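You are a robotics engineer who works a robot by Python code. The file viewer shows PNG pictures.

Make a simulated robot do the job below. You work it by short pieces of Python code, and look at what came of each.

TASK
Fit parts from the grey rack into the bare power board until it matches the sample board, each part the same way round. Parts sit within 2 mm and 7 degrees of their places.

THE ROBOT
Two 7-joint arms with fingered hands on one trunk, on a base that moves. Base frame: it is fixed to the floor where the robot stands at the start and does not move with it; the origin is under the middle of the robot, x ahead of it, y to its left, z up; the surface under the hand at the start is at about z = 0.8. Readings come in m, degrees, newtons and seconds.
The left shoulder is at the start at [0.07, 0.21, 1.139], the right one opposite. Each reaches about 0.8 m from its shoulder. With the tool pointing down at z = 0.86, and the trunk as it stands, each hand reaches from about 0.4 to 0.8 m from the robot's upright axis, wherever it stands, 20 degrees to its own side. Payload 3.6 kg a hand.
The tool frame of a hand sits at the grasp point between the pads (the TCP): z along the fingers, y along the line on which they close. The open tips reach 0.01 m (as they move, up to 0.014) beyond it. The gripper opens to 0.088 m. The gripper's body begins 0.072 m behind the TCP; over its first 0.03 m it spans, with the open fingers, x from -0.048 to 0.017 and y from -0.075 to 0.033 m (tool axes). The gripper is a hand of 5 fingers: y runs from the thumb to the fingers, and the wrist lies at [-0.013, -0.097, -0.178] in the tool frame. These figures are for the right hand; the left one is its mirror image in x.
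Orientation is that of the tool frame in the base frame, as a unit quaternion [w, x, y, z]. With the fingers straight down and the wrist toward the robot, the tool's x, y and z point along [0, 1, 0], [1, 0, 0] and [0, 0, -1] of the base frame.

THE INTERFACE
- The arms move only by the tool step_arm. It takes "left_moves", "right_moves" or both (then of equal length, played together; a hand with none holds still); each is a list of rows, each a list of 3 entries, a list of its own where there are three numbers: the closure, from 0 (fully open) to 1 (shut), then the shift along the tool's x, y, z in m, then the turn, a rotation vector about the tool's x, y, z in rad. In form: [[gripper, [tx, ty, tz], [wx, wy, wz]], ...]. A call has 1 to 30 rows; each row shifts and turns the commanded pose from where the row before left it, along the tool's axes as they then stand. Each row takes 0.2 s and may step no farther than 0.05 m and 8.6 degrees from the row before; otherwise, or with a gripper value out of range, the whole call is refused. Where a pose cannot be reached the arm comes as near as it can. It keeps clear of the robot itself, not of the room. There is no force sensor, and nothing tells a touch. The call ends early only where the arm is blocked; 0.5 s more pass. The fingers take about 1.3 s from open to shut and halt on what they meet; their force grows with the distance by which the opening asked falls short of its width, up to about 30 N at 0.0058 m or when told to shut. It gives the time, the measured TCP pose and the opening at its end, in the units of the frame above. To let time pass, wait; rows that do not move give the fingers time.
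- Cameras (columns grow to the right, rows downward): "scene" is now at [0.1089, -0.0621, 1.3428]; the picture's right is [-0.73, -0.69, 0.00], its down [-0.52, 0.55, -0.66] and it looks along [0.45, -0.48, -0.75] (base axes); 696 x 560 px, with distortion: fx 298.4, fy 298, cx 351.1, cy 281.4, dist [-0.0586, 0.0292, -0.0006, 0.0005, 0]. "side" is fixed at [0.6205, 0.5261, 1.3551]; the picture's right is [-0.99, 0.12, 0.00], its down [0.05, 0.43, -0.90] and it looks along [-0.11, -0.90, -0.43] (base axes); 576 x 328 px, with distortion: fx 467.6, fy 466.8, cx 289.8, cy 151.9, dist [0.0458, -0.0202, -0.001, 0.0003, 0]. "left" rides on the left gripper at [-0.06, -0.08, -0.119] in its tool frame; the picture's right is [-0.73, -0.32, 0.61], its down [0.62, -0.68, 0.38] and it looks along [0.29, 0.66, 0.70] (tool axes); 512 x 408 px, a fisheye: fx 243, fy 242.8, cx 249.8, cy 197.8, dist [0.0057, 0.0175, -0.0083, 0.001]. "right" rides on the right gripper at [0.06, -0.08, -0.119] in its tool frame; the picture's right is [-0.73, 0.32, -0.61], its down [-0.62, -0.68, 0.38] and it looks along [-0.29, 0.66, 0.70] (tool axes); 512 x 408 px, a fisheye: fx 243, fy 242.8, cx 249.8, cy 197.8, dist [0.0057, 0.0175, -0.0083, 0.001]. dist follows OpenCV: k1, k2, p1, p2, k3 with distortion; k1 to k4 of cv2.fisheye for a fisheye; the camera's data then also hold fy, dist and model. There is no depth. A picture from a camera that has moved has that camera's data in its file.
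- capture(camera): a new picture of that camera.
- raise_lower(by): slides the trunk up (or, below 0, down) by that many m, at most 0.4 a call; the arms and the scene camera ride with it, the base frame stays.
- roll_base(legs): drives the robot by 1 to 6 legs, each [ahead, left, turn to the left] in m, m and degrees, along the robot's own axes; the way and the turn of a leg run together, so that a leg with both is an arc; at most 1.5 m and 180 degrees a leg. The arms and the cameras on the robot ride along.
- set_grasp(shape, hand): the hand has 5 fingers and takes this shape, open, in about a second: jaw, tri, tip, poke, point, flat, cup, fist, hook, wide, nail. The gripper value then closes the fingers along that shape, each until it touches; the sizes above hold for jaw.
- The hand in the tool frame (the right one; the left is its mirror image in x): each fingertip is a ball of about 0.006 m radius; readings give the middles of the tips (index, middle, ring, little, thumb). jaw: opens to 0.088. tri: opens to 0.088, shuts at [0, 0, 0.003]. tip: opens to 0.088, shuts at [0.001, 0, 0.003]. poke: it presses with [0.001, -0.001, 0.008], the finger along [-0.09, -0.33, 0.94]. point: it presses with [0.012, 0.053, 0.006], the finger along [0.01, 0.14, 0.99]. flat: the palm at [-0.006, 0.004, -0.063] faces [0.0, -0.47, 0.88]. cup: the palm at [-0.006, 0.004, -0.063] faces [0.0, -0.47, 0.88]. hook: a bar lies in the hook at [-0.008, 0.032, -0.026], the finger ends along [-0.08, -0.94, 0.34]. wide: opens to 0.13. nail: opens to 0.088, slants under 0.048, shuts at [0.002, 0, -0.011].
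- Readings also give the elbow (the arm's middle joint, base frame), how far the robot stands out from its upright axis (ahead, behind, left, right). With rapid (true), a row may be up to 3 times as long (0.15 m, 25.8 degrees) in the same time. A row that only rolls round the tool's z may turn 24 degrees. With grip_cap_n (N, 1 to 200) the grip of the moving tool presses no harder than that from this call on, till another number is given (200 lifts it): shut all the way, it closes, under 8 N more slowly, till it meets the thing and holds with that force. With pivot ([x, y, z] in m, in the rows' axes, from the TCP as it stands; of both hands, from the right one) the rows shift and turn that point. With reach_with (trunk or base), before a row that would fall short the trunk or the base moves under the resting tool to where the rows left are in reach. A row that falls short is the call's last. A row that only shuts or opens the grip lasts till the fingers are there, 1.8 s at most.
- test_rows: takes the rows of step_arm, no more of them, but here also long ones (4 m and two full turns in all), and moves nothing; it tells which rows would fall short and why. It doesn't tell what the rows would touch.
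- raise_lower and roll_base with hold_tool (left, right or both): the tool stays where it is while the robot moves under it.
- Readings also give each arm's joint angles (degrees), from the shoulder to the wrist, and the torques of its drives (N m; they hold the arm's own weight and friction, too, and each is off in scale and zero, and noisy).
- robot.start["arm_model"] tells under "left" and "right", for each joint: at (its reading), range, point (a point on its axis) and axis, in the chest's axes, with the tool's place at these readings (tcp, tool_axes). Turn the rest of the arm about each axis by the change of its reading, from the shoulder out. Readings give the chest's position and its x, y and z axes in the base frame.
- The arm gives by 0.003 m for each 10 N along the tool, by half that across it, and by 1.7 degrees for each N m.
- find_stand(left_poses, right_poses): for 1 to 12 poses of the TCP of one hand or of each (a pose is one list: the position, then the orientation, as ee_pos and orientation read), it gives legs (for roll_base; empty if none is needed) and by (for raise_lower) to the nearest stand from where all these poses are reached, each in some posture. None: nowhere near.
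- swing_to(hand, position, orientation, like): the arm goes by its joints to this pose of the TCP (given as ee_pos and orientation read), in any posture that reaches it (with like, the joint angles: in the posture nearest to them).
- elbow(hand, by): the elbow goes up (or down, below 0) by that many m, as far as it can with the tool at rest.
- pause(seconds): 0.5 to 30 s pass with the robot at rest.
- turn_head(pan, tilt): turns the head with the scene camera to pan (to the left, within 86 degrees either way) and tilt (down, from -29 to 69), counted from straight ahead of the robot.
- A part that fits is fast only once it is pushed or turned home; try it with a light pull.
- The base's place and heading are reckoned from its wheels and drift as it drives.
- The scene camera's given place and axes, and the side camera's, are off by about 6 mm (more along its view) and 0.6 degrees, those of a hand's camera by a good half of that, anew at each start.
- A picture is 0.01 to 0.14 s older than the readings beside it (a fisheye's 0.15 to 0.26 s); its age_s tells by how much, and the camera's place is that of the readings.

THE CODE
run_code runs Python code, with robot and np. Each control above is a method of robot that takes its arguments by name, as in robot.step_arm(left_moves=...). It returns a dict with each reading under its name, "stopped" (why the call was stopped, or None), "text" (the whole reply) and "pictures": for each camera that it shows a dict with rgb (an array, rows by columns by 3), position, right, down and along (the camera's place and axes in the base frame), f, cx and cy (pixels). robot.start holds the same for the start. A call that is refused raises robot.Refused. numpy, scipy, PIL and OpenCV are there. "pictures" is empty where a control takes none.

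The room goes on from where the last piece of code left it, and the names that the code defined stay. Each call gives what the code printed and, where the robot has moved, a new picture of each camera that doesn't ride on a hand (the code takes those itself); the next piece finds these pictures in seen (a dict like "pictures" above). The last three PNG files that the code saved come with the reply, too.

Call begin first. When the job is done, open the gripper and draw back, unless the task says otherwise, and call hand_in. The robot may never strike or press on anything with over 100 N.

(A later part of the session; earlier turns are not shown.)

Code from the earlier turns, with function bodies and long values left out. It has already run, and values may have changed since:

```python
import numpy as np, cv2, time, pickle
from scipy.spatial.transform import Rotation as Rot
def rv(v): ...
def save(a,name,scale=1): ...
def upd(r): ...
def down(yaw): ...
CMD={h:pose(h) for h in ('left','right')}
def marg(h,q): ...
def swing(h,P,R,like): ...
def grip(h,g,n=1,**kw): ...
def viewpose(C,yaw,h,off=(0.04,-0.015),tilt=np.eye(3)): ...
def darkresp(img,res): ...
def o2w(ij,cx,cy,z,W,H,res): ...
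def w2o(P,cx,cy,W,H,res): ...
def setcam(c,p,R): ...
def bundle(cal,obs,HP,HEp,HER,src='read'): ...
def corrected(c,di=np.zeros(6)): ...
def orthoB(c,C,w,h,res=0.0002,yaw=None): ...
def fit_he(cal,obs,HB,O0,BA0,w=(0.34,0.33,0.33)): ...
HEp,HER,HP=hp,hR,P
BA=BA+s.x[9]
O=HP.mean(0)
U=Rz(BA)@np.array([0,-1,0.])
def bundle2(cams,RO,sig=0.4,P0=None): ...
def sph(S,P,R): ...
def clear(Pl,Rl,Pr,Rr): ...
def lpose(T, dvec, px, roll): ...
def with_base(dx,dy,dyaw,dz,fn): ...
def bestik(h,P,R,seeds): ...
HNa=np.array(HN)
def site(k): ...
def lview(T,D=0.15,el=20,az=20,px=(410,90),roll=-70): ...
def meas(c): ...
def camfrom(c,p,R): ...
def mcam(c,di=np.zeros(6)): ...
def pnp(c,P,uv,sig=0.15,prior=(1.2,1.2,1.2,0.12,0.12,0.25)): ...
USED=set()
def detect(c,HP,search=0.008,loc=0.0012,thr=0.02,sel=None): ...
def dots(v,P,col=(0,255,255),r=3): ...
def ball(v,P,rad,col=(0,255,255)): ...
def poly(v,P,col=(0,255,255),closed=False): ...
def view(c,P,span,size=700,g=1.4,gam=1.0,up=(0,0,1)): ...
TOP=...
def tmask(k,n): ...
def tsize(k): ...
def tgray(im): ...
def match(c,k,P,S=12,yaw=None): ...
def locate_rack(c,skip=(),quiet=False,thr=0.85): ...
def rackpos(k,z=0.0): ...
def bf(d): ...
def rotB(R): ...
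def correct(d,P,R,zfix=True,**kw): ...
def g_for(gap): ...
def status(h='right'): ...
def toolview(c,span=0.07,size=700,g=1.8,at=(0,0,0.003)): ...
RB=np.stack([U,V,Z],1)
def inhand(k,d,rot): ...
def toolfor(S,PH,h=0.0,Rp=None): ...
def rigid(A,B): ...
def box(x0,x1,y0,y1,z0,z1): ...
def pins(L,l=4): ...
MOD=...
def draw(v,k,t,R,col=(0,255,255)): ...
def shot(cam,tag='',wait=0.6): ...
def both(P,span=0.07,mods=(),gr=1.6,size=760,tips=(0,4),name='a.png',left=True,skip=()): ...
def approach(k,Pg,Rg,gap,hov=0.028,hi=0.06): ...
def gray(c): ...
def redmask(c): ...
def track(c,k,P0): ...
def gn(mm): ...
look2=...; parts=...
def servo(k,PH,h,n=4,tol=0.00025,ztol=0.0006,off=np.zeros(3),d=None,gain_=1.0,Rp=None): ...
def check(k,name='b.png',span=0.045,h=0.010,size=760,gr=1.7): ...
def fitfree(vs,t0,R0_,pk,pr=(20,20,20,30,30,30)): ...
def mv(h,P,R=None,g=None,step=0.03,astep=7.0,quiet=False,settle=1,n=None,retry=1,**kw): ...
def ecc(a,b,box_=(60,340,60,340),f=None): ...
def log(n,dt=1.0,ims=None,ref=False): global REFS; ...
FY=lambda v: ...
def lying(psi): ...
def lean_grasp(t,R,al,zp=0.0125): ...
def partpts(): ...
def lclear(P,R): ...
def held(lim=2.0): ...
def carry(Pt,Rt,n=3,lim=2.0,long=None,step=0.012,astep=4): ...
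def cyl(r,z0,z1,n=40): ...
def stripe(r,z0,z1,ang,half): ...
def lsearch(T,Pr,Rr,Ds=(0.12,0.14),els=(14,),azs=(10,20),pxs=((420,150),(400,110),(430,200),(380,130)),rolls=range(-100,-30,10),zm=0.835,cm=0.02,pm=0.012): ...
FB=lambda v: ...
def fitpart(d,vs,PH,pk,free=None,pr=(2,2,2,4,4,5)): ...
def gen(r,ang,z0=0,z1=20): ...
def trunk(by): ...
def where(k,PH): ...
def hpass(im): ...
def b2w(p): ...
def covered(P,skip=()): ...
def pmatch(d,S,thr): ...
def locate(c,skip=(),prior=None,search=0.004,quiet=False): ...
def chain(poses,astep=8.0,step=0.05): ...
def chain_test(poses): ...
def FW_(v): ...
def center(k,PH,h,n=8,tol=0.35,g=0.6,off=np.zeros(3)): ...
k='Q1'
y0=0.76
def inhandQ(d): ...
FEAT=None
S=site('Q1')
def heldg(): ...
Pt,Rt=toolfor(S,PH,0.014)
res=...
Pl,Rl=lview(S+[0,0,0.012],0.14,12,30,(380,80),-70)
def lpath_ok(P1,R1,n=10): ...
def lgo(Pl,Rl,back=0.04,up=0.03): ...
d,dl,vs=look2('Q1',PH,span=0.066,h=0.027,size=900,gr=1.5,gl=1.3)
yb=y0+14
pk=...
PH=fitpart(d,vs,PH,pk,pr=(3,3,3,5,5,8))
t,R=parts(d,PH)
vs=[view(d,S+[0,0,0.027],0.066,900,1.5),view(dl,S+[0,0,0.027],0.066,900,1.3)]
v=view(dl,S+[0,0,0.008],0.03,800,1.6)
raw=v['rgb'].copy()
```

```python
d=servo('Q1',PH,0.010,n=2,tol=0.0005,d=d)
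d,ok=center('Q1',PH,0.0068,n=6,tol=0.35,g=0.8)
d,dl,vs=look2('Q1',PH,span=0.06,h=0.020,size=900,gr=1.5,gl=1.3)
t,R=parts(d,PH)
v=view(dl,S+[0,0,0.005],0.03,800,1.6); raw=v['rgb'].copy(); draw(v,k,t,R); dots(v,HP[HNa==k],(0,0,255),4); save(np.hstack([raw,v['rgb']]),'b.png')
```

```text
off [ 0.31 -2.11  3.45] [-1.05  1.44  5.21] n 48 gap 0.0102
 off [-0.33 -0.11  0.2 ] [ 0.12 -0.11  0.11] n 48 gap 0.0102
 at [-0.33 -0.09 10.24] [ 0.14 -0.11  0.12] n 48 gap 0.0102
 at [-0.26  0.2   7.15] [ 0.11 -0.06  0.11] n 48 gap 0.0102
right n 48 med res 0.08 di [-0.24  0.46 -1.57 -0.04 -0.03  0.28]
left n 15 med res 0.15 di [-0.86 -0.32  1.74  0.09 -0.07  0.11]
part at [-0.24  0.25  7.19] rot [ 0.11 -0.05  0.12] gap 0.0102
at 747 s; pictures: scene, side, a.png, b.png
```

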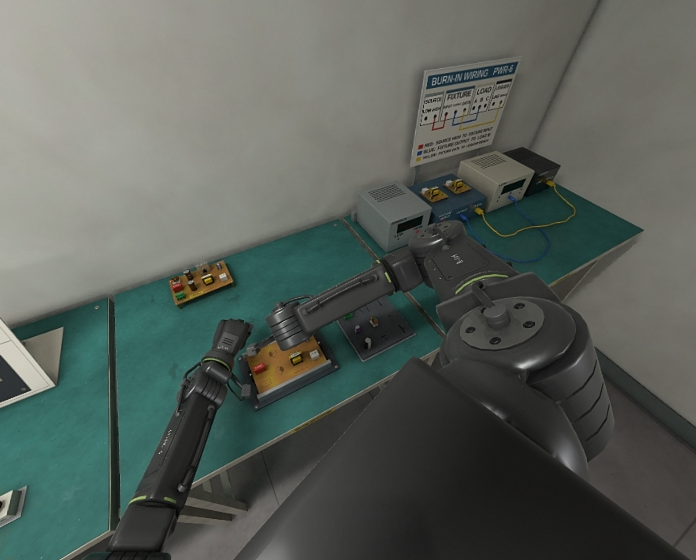

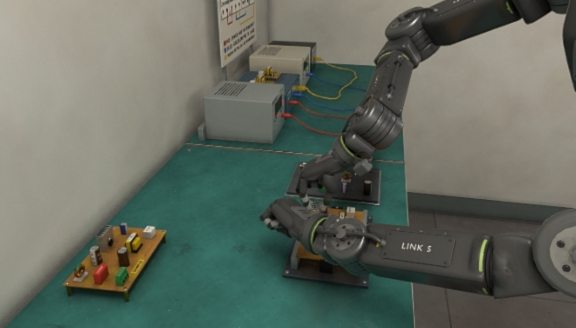

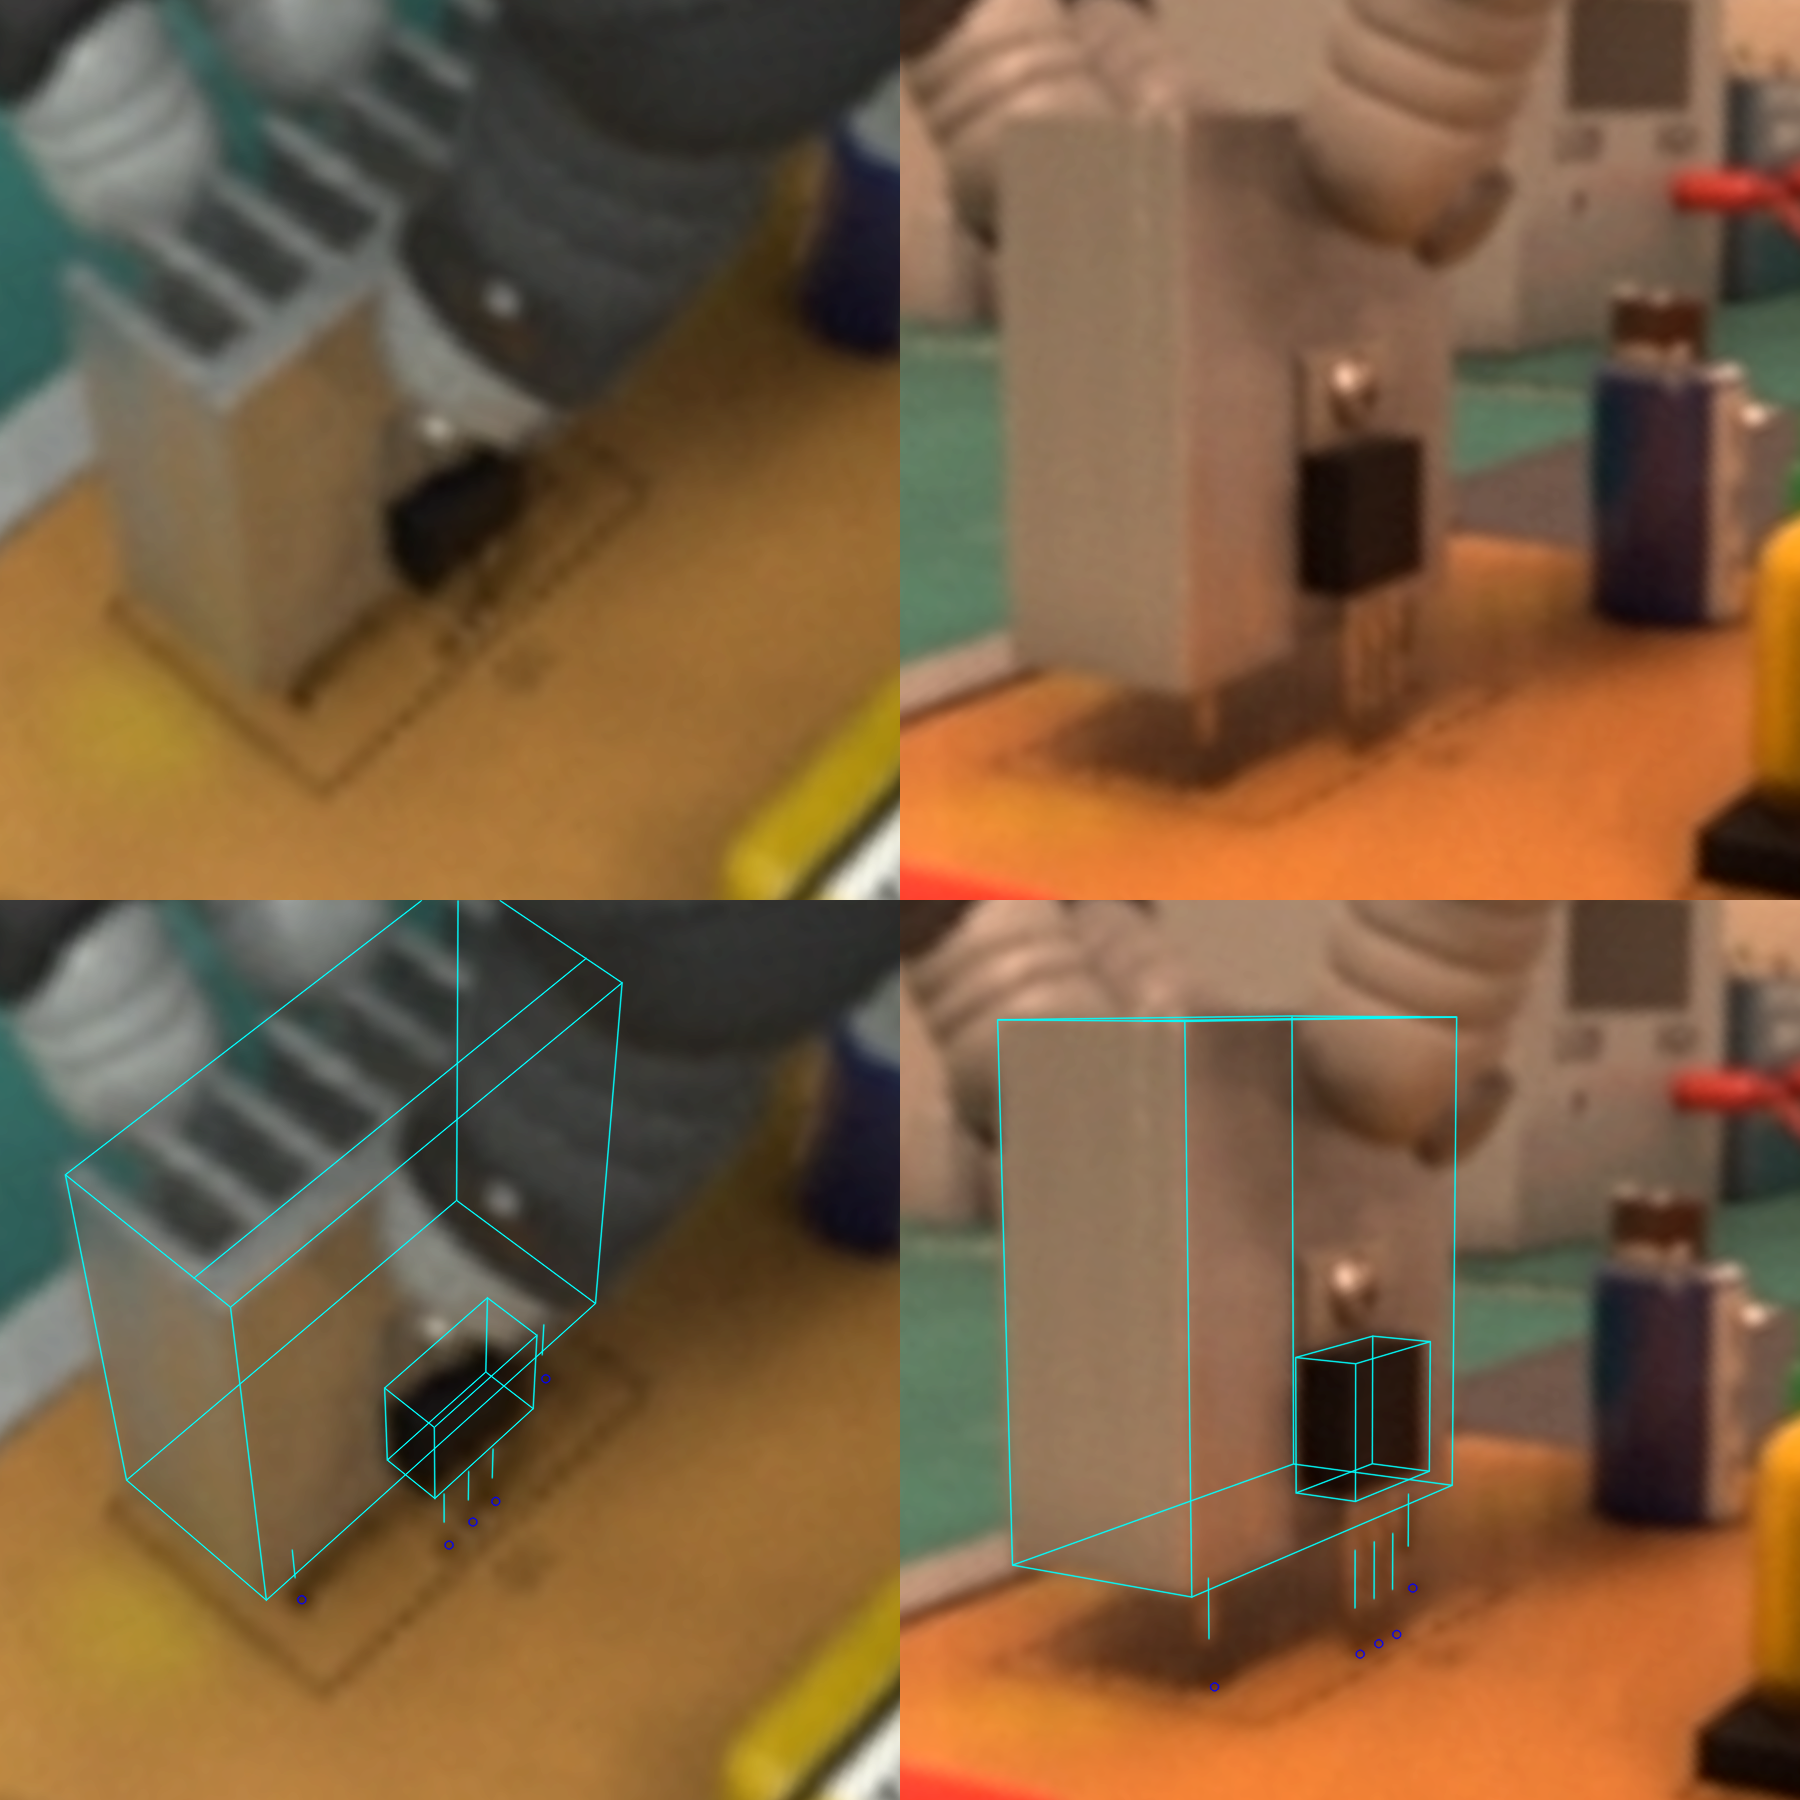

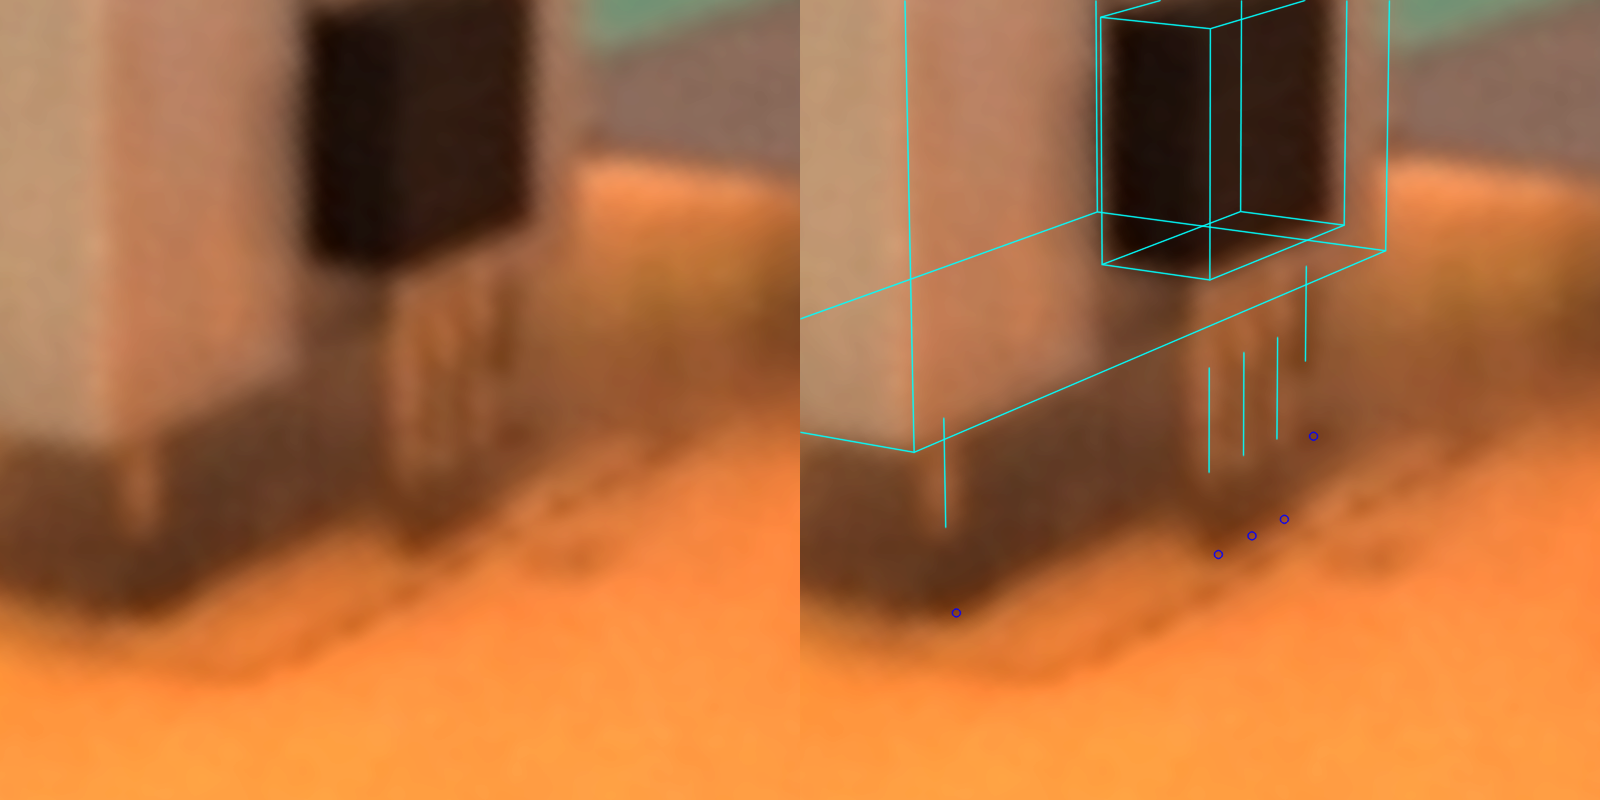

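```python
pk=[(0,(-17,yb,34.6),(66,272)),(0,(-17,y0,34.6),(224,409)),(0,(-17,y0,0),(259,697),8),
    (0,((-17,yb,0),(-17,yb,34.6)),(100,470)),(0,((-17,y0,34.6),(17,y0,34.6)),(370,287)),(0,((-17,y0,0),(-17,y0,34.6)),(240,550),5),
    (1,((-17,yb,0),(-17,yb,34.6)),(100,200),3),(1,((-17,yb,0),(-17,yb,34.6)),(113,640),3),
    (1,((-17,y0,0),(-17,y0,34.6)),(285,200),3),(1,((-17,y0,0),(-17,y0,34.6)),(289,650),3),
    (1,(-17,y0,34.6),(283,118)),(1,(-17,yb,0),(113,660)),(1,(-17,y0,0),(290,696)),
    (1,(-13,2.28,-4),(305.5,744),(2,8)),(1,(-2.54,-2.28,-4),(452,712),(2,10)),(1,(2.54,-2.28,-4),(491,692),(3,10)),(1,((17,y0,0),(17,y0,34.6)),(551,450),5)]
PH=fitpart(d,vs,PH,pk,pr=(0.4,0.4,0.3,0.6,0.6,0.6))
d,ok=center('Q1',PH,0.0052,n=8,tol=0.25,g=0.7)
REFS=d
t,R=parts(d,PH)
dl=locate(shot('left',k,wait=0),skip=(k,))
v=view(dl,S+[0,0,0.005],0.03,800,1.6); raw=v['rgb'].copy(); draw(v,k,t,R); dots(v,HP[HNa==k],(0,0,255),4); save(np.hstack([raw,v['rgb']]),'b.png')
```

```text
change [-0.12  0.03  0.1   0.14 -0.   -0.22] sd [0.2  0.15 0.14 0.26 0.33 0.36] res [-0.6  0.3  1.  -0.6  0.6  0.3  0.7  0.6  1.1 -0.6 -1.2 -0.4 -0.2 -0.   0.3 -0.7  0.7 -0.3 -0.2  0.4 -0.8  0.4 -0.5 -0.1 -0.4  0.4]
 at [-0.35  0.28  7.29] [ 0.25 -0.05 -0.11] n 48 gap 0.0102
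 at [-0.01 -0.14  5.65] [ 0.28 -0.08 -0.1 ] n 48 gap 0.0102
left n 15 med res 0.13 di [-0.82 -0.44  1.65  0.11 -0.03  0.04]
at 749 s; pictures: scene, side, b.png
```

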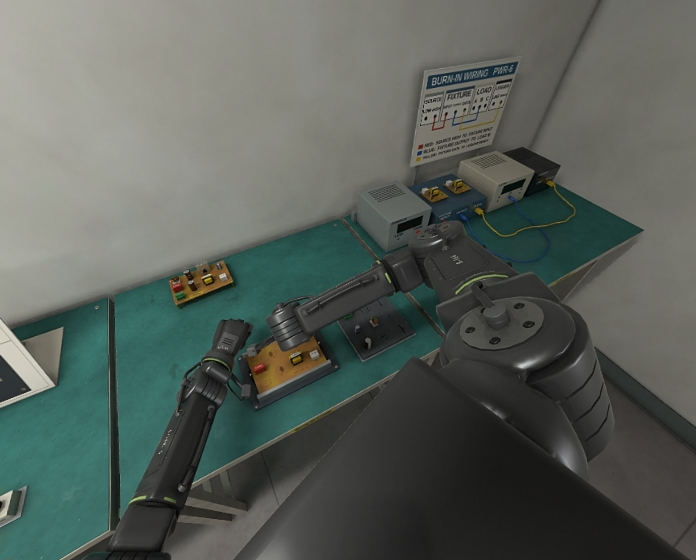

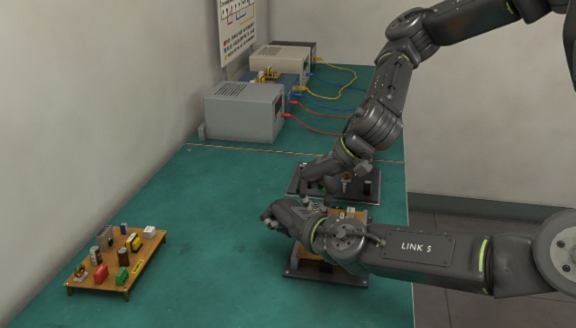

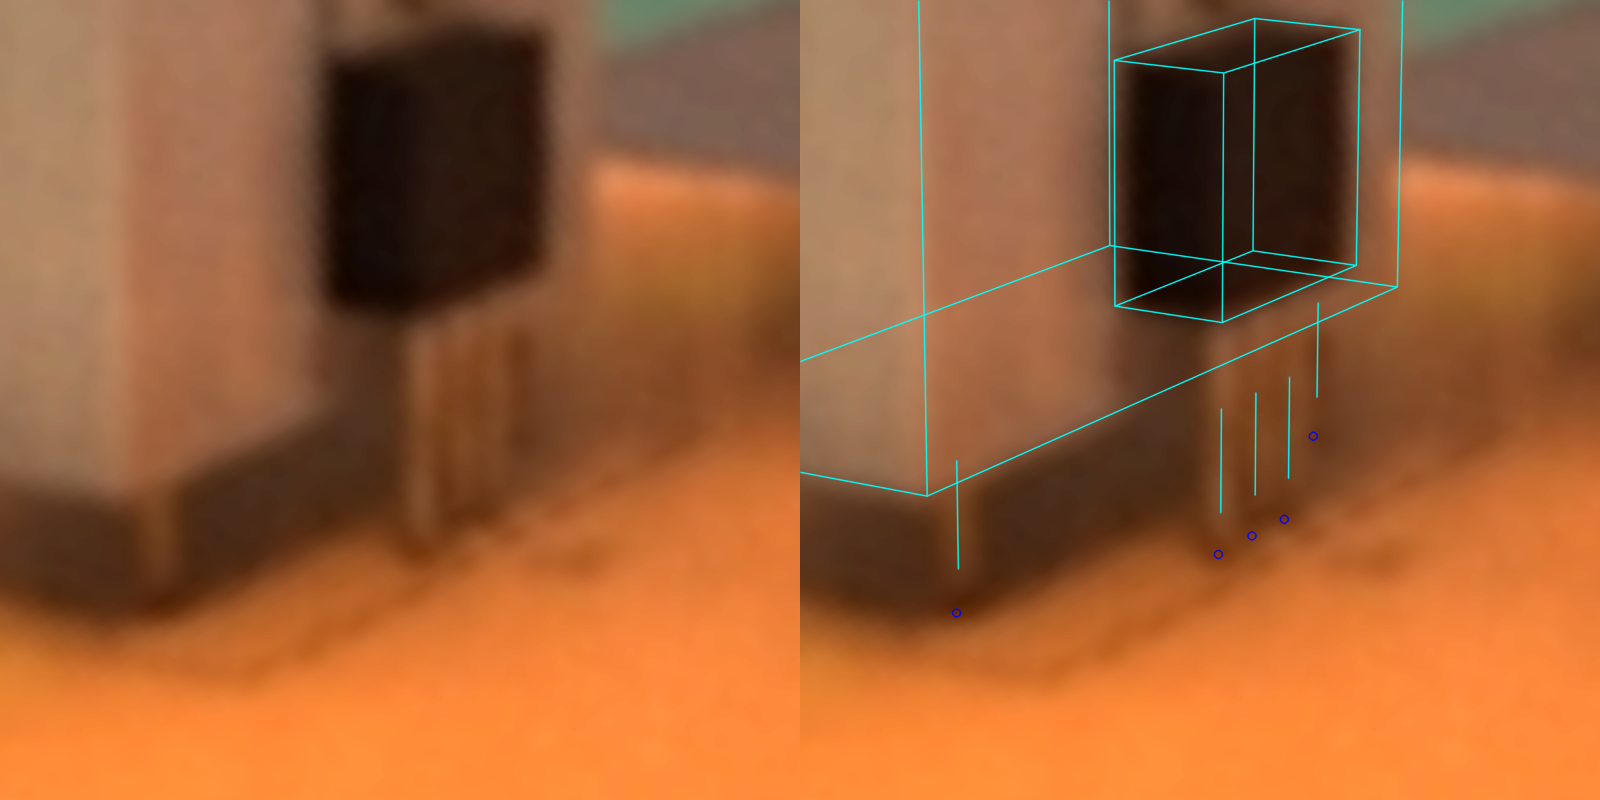

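```python
low=0
def sink(k,PH,to,n=8,st=0.001,lim=0.6):
    global low
    for i in range(n):
        trunk(-st); low+=st; d,e=where(k,PH); sl=ecc(REFS,d,f=FEAT)
        if e[2]<to or sl is None or np.abs(sl[0]).max()>lim: break
    return d,e
d,e=sink('Q1',PH,2.8,n=4)
d,dl,vs=look2('Q1',PH,span=0.06,h=0.018,size=760,gr=1.5,gl=1.3)
```

```text
part [-0.   -0.1   5.64] [ 0.26 -0.05 -0.1 ] n 47 gap 0.0102 slip (array([ 0.  , -0.01]), 0.0)
 part [-0.29 -0.38  3.77] [ 0.25 -0.07 -0.11] n 45 gap 0.0102 slip (array([-0., -0.]), -0.1)
 part [-0.26 -0.09  2.69] [ 0.26 -0.05 -0.11] n 45 gap 0.0102 slip (array([-0., -0.]), -0.1)
right n 45 med res 0.09 di [ 0.44  0.49 -2.1   0.   -0.05  0.28]
left n 13 med res 0.24 di [-0.74 -0.51  1.2   0.06 -0.04  0.08]
part at [-0.29 -0.05  2.74] rot [ 0.26 -0.01 -0.1 ] gap 0.0102
at 753 s; pictures: scene, side, a.png
```

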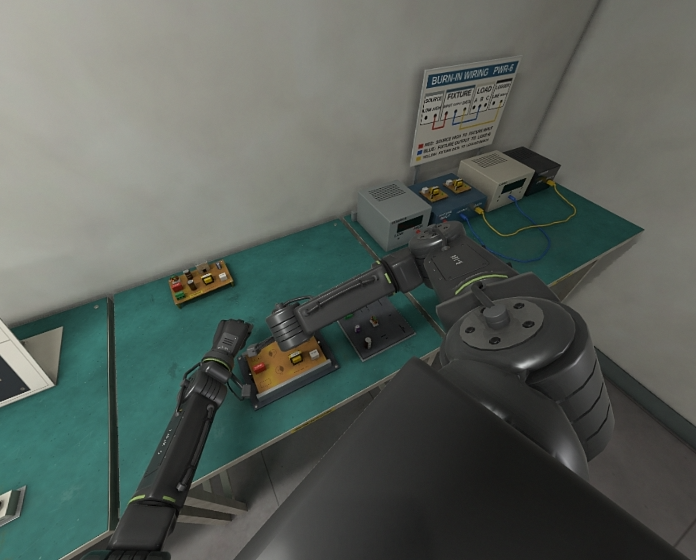

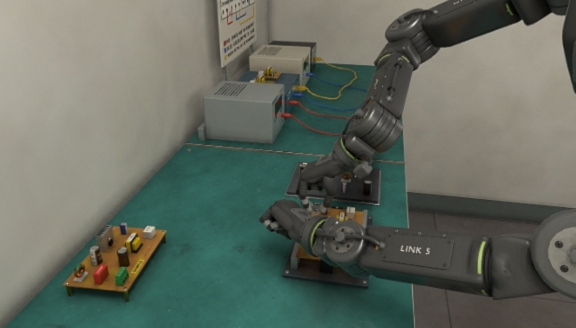

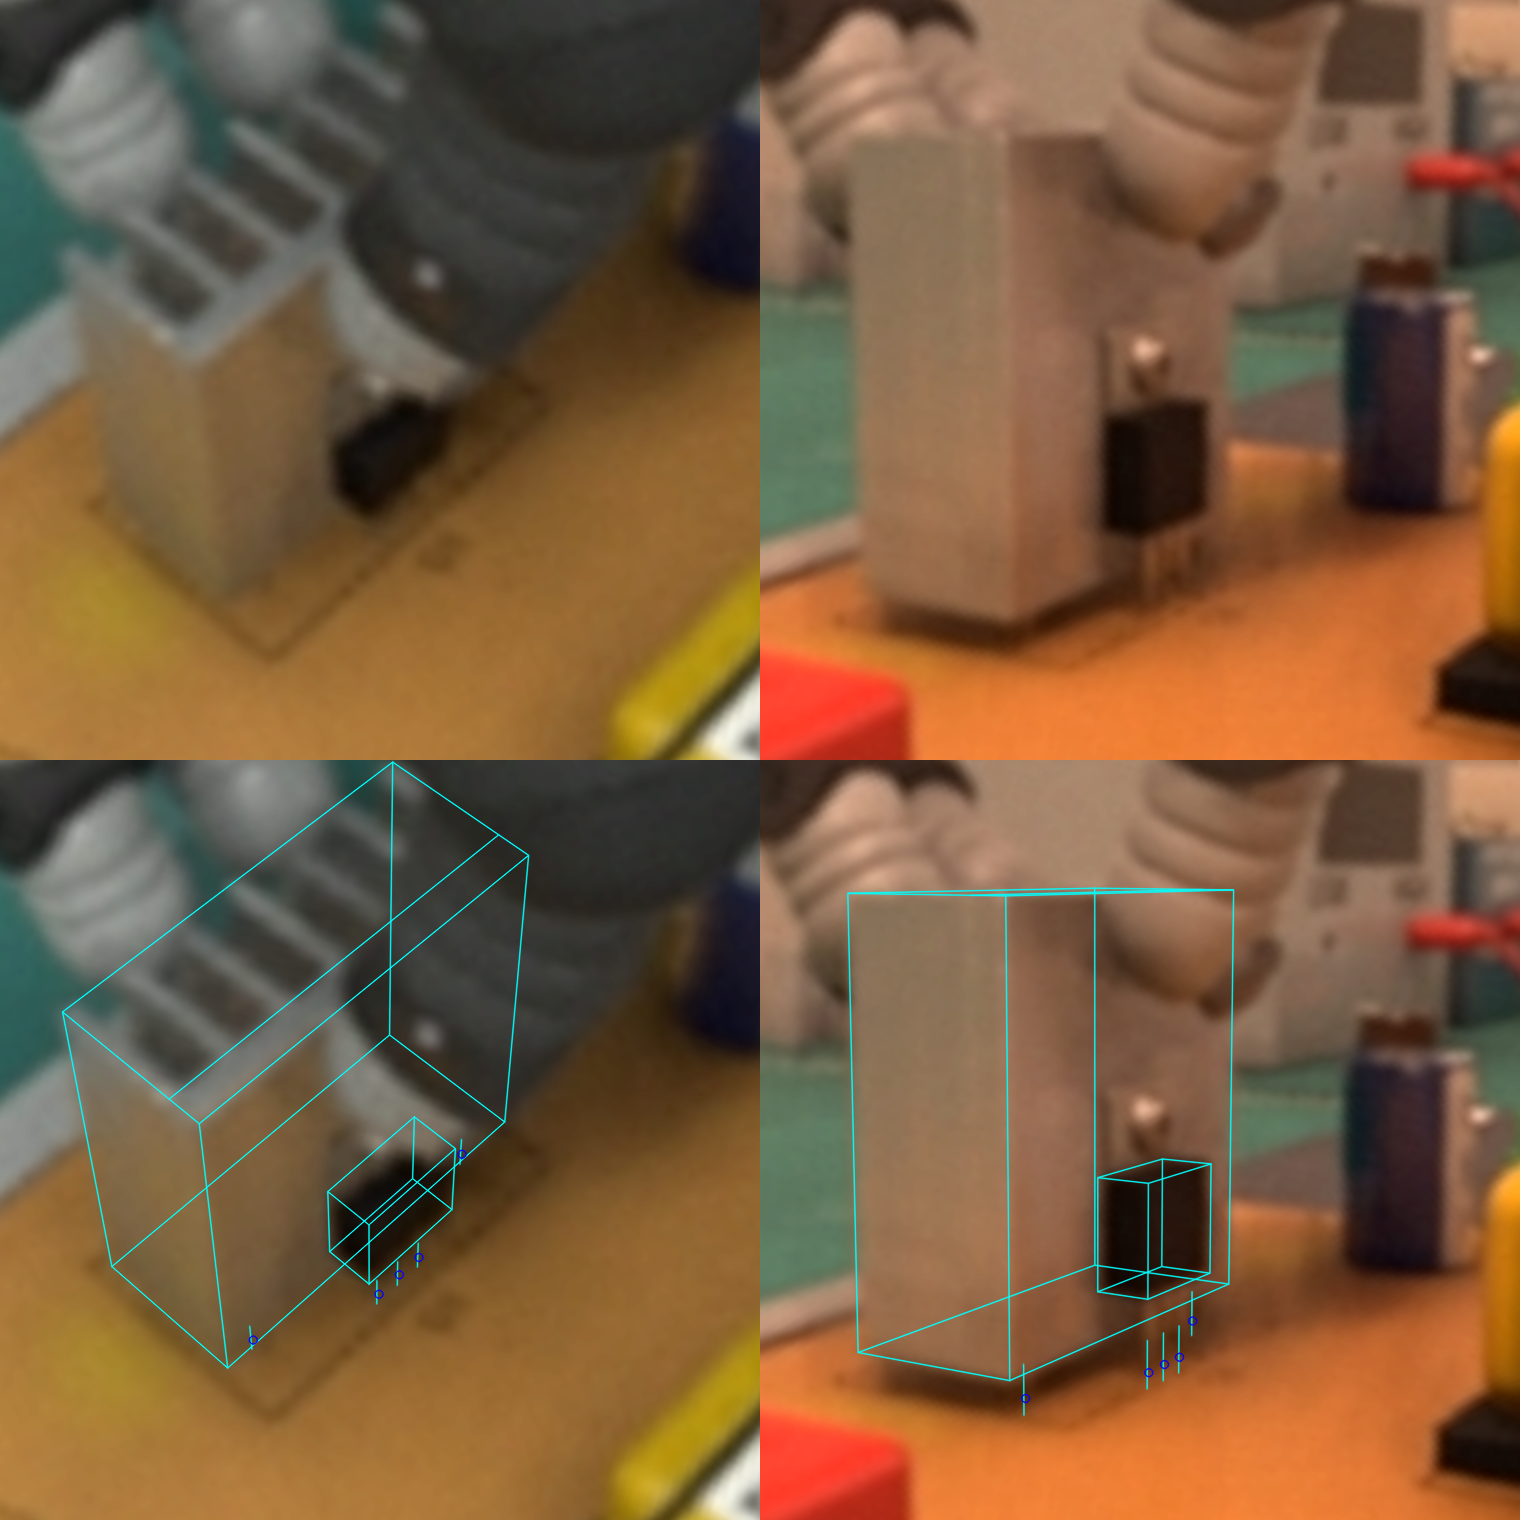

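```python
d,e=sink('Q1',PH,-0.4,n=5)
print(low, lclear(*CMD['left']))
d,dl,vs=look2('Q1',PH,span=0.06,h=0.018,size=760,gr=1.5,gl=1.3)
```

```text
part [-0.16  0.29  1.7 ] [ 0.26 -0.06 -0.11] n 45 gap 0.0102 slip (array([-0.,  0.]), -0.1)
 part [ 0.25 -0.29  1.03] [ 0.3  -0.06 -0.11] n 45 gap 0.0102 slip (array([-0.01, -0.01]), 0.1)
 part [-0.01 -0.39  0.21] [ 0.28 -0.08 -0.1 ] n 46 gap 0.0102 slip (array([-0.03, -0.  ]), -0.0)
 part [-0.04 -0.1  -0.53] [ 0.32 -0.06 -0.09] n 45 gap 0.0102 slip (array([ 0.08, -0.16]), 0.3)
0.007 0.01129526138419186
right n 45 med res 0.09 di [-0.43  0.5  -1.26 -0.02 -0.06  0.22]
left n 13 med res 0.21 di [-0.73 -0.19  0.64  0.06 -0.06  0.17]
part at [-0.02 -0.12 -0.55] rot [ 0.3  -0.06 -0.1 ] gap 0.0102
at 759 s; pictures: scene, side, a.png
```

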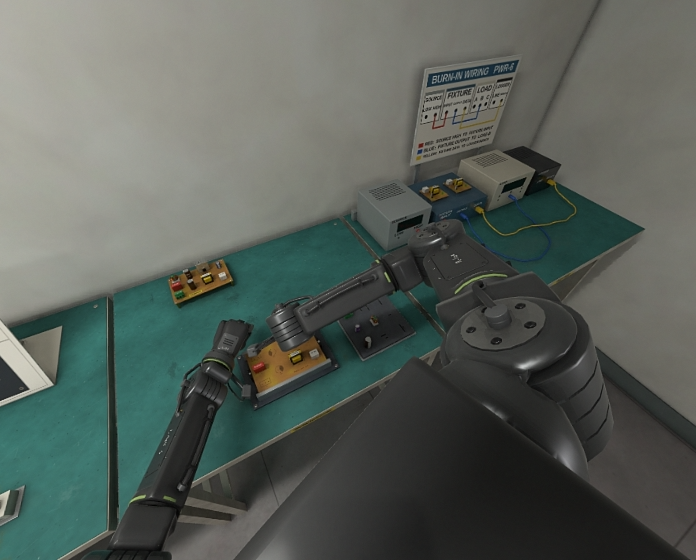

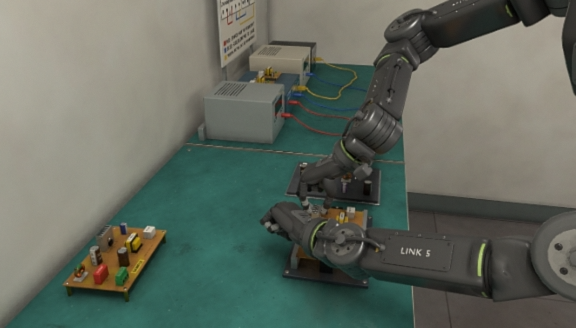

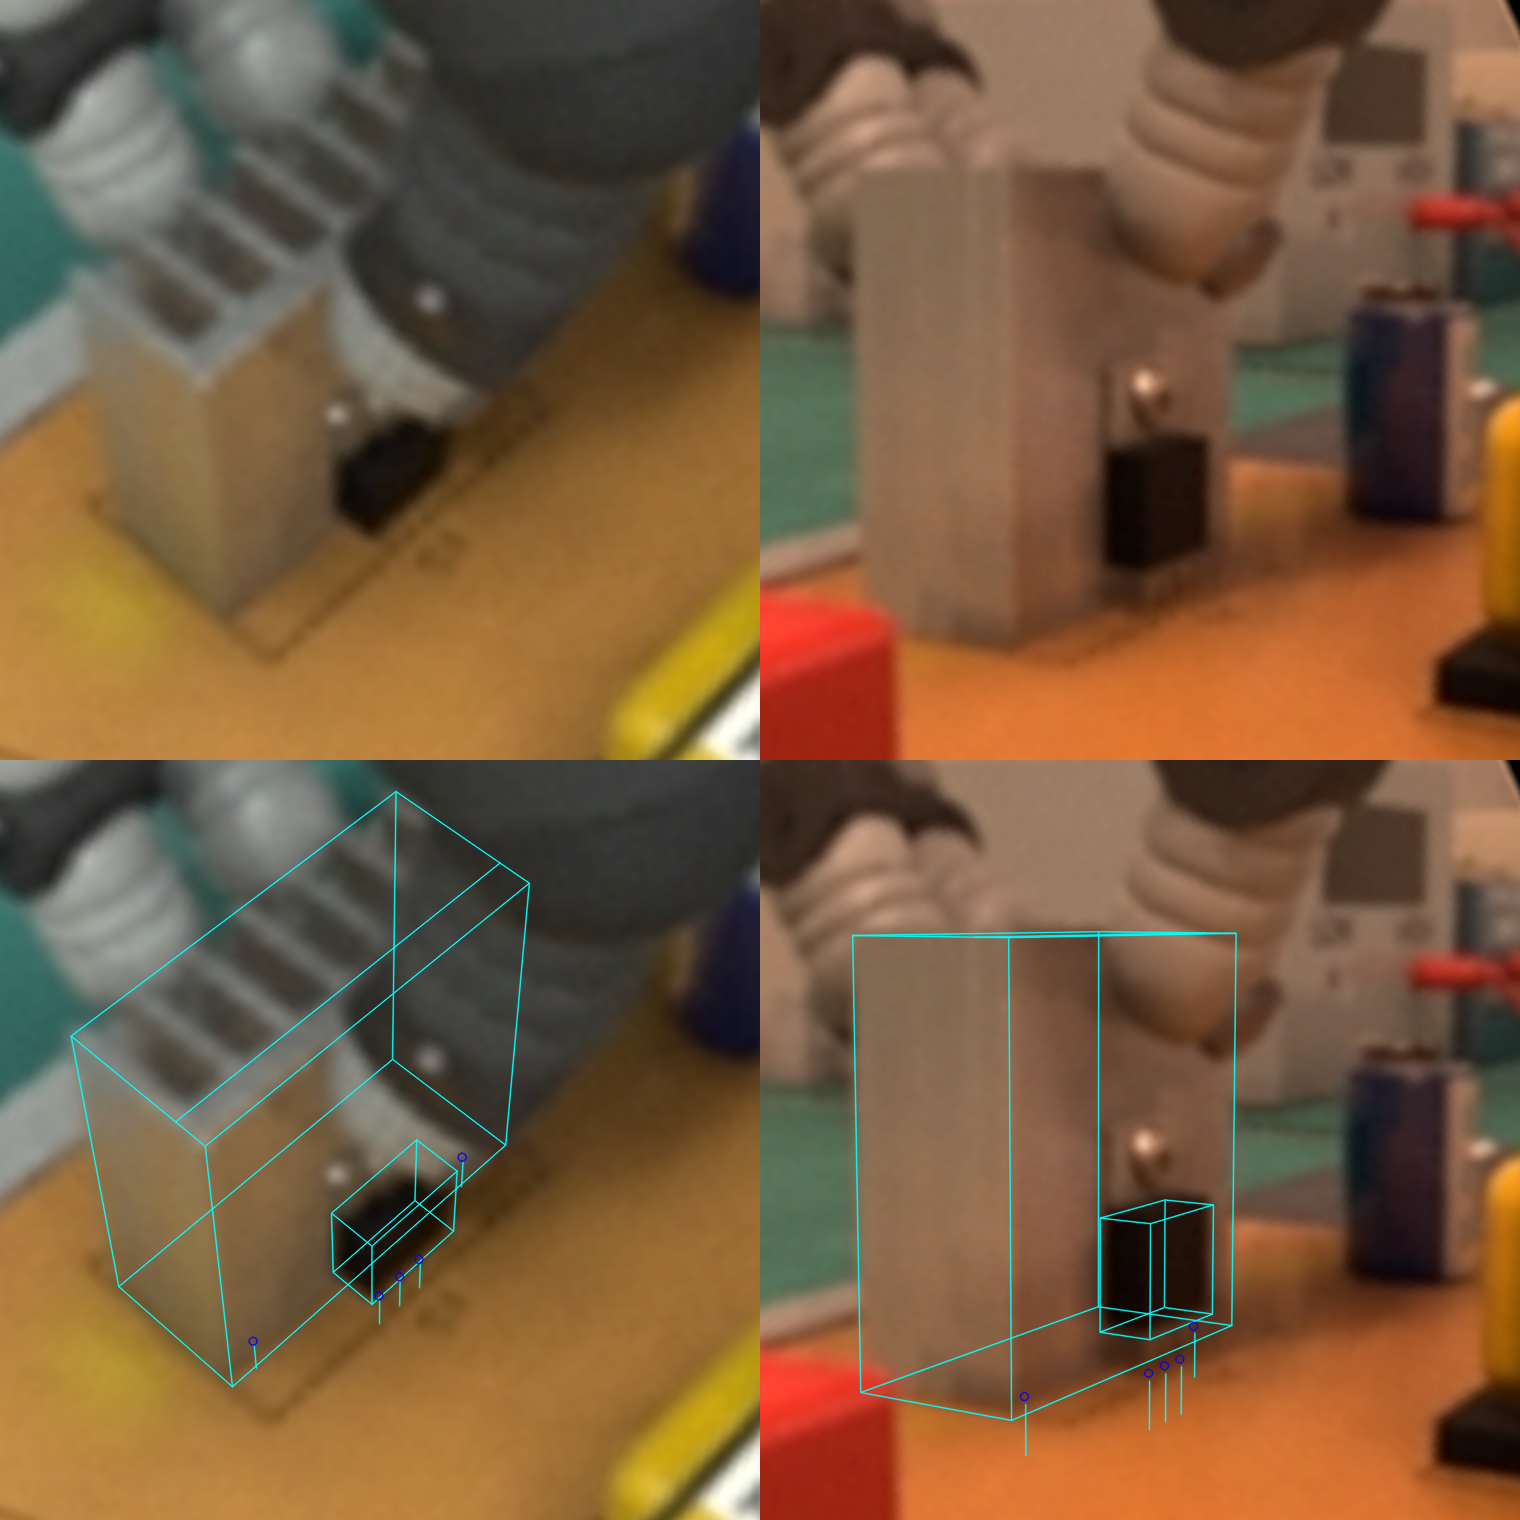

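```python
grip('right',gn(26),2)
mv('right',CMD['right'][0]+[0,0,0.02],CMD['right'][1],step=0.006,quiet=True)
trunk(low); low=0
d,dl,vs=check('Q1',span=0.06,h=0.017,gr=1.5)
USED.add('Q1')
```

```text
right n 45 med res 0.09 di [-0.28  0.62 -2.12 -0.05 -0.01  0.27]
left n 13 med res 0.16 di [-0.4  -0.18  0.97  0.03 -0.07  0.1 ]
at 763 s; pictures: scene, side, b.png
```

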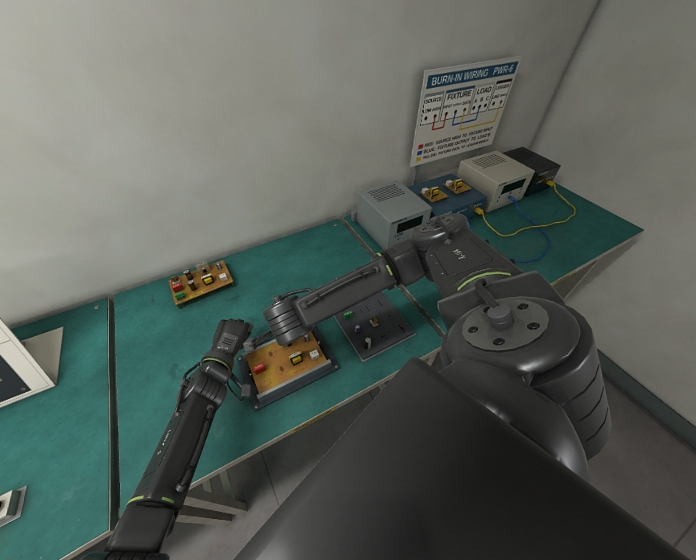

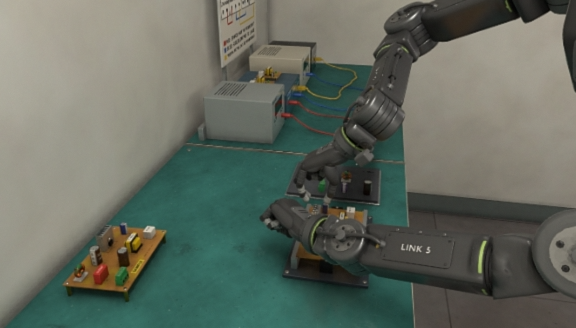

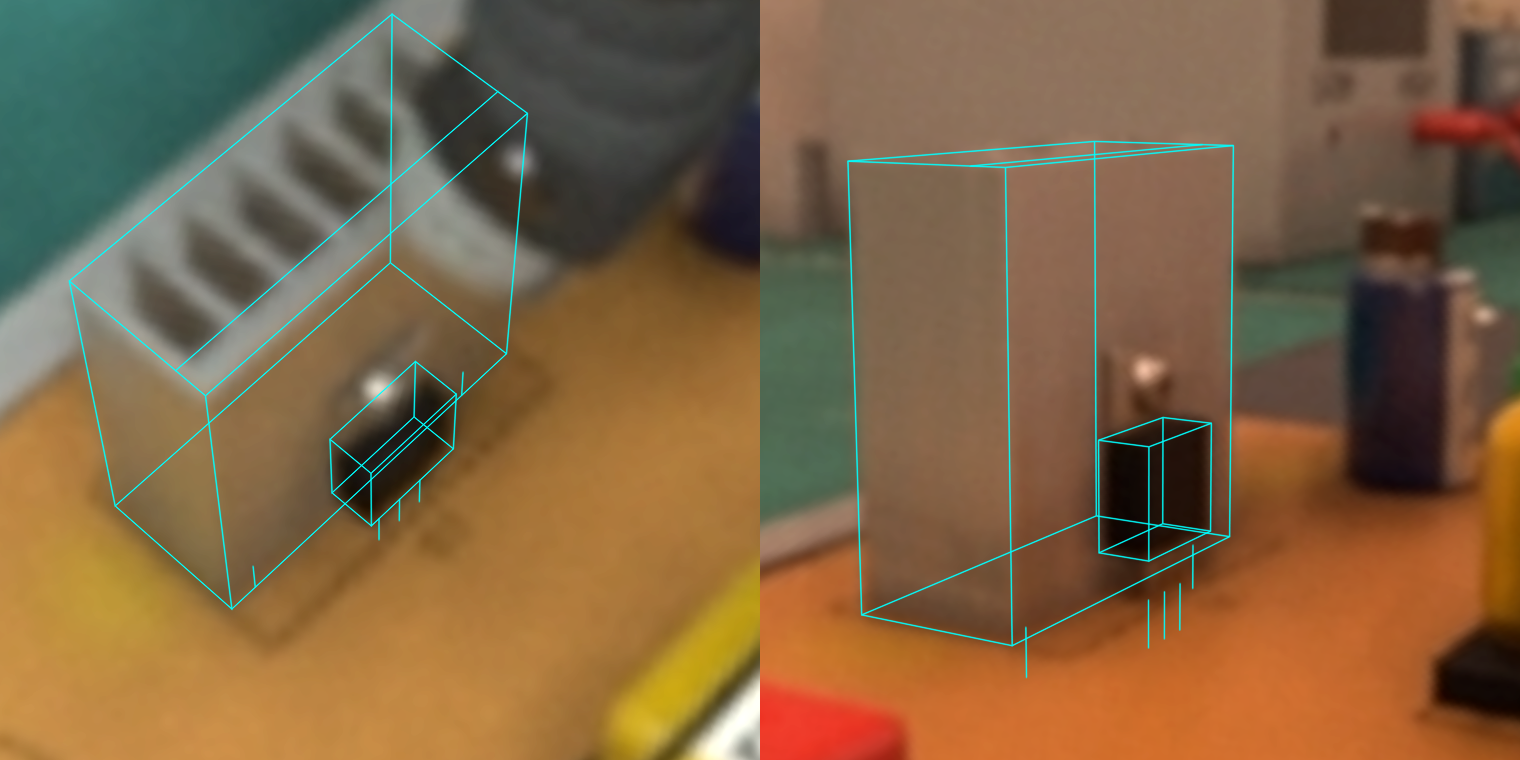

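```python
mv('right',CMD['right'][0]+[0,0,0.035],CMD['right'][1],quiet=True)
def lback(b=0.09,up=0.06):
    Pl,Rl=CMD['left']; mv('left',Pl+[0,0,0.03]-U*0.02,Rl,quiet=True); mv('left',Pl+[0,0,up]-U*b,Rl,quiet=True)
lback()
Rq=down(BA+90)
p0,r0=CMD['right']
chain_test([(rackpos('B',0.11),Rq),(rackpos('B',0.03),Rq),(rackpos('A',0.08),Rq),(rackpos('A',0.03),Rq)])
mv('right',rackpos('B',0.11),Rq)
VB=[]
for off,h in [((0.06,-0.08),0.062),((0.06,-0.0),0.062),((0,0),0.062)]:
    P=rackpos('B',h)-Rq@np.array([off[0],off[1],0])
    if off[1]==-0.08: P[2]=max(P[2],0.895)
    print(P, bf(P-O))
print(MOD['C4'][0][0],len(MOD['C4']),TOP if len(str(TOP))<600 else list(TOP))
```

```text
8 every row is in reach
right cmd [ 0.3311 -0.3702  0.9203] read-cmd mm [ 1.6  2.  -2.7] deg [ 0.43 -0.19  0.16] gap 0.025 q [  64   92 -102  108  126  -39  -86]
[ 0.413  -0.3128  0.895 ] [117.82   3.44  63.47]
[ 0.3882 -0.3888  0.8723] [197.82   3.44  40.77]
[ 0.3311 -0.3702  0.8723] [197.82 -56.56  40.77]
[0.0063 0.     0.0005] 7 {'A': ('c', 8.3), 'B': ('c', 8.3), 'P': ('c', 6.3), 'C4': ('c', 6.3), 'J1': (11, 3.6), 'T1': (4.6, 15), 'C1': (5.6, 12.6), 'K1': (10.6, 8.6), 'Q1': (7.5, 17), 'KIT': (24, 6.5)}
at 770 s; pictures: scene, side
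```

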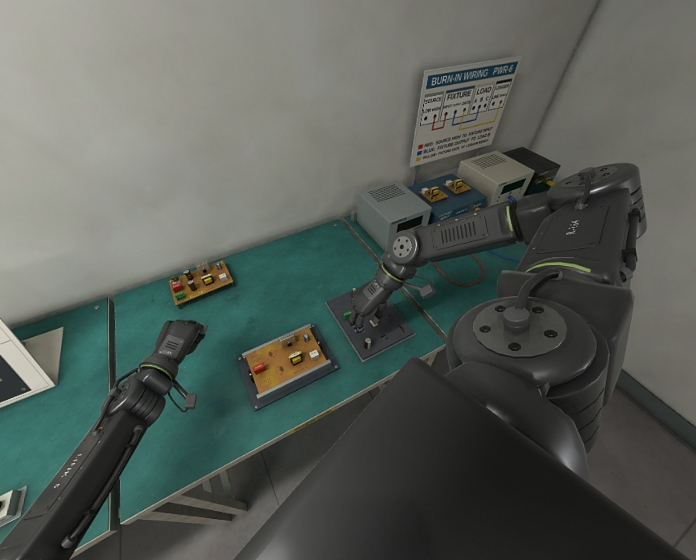

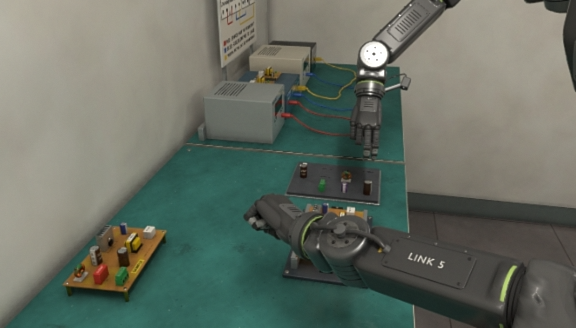

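```python
VB=[]
for off,h in [((0.06,-0.08),0.075),((0.06,-0.0),0.062),((0,0),0.062)]:
    P=rackpos('B',h)-Rq@np.array([off[0],off[1],0])
    mv('right',P,Rq,quiet=True)
    VB.append(locate_rack(shot('right','B')))
ims=[view(d,rackpos('B',0.016),0.045,500,1.8)['rgb'] for d in VB]
o=[]
for d in VB:
    im=np.ascontiguousarray(np.clip(orthoB(d,rackpos('B',0.0305),0.025,0.025,res=0.00005)*1.5,0,255).astype(np.uint8))
    cv2.circle(im,(250,250),160,(0,255,255),1); cv2.drawMarker(im,(250,250),(255,0,0),cv2.MARKER_CROSS,14,1)
    for a in (-30,30): cv2.line(im,(250,250),(int(250+200*np.sin(np.radians(a))),int(250+200*np.cos(np.radians(a)))),(0,255,0),1)
    o.append(im)
save(np.vstack([np.hstack(ims),np.hstack(o)]),'a.png')
```

```text
rack ['B', 'P'] [0.2  0.25] di [ 0.39  1.49 -2.02  0.02 -0.   -0.03]
rack ['A', 'B', 'P'] [0.2  0.1  0.37] di [ 0.09  1.05 -1.21  0.01  0.01  0.09]
rack ['A', 'B', 'J1'] [0.98 0.04 0.19] di [ 0.15 -0.6  -1.73  0.01  0.02 -0.08]
at 775 s; pictures: scene, side, a.png
```

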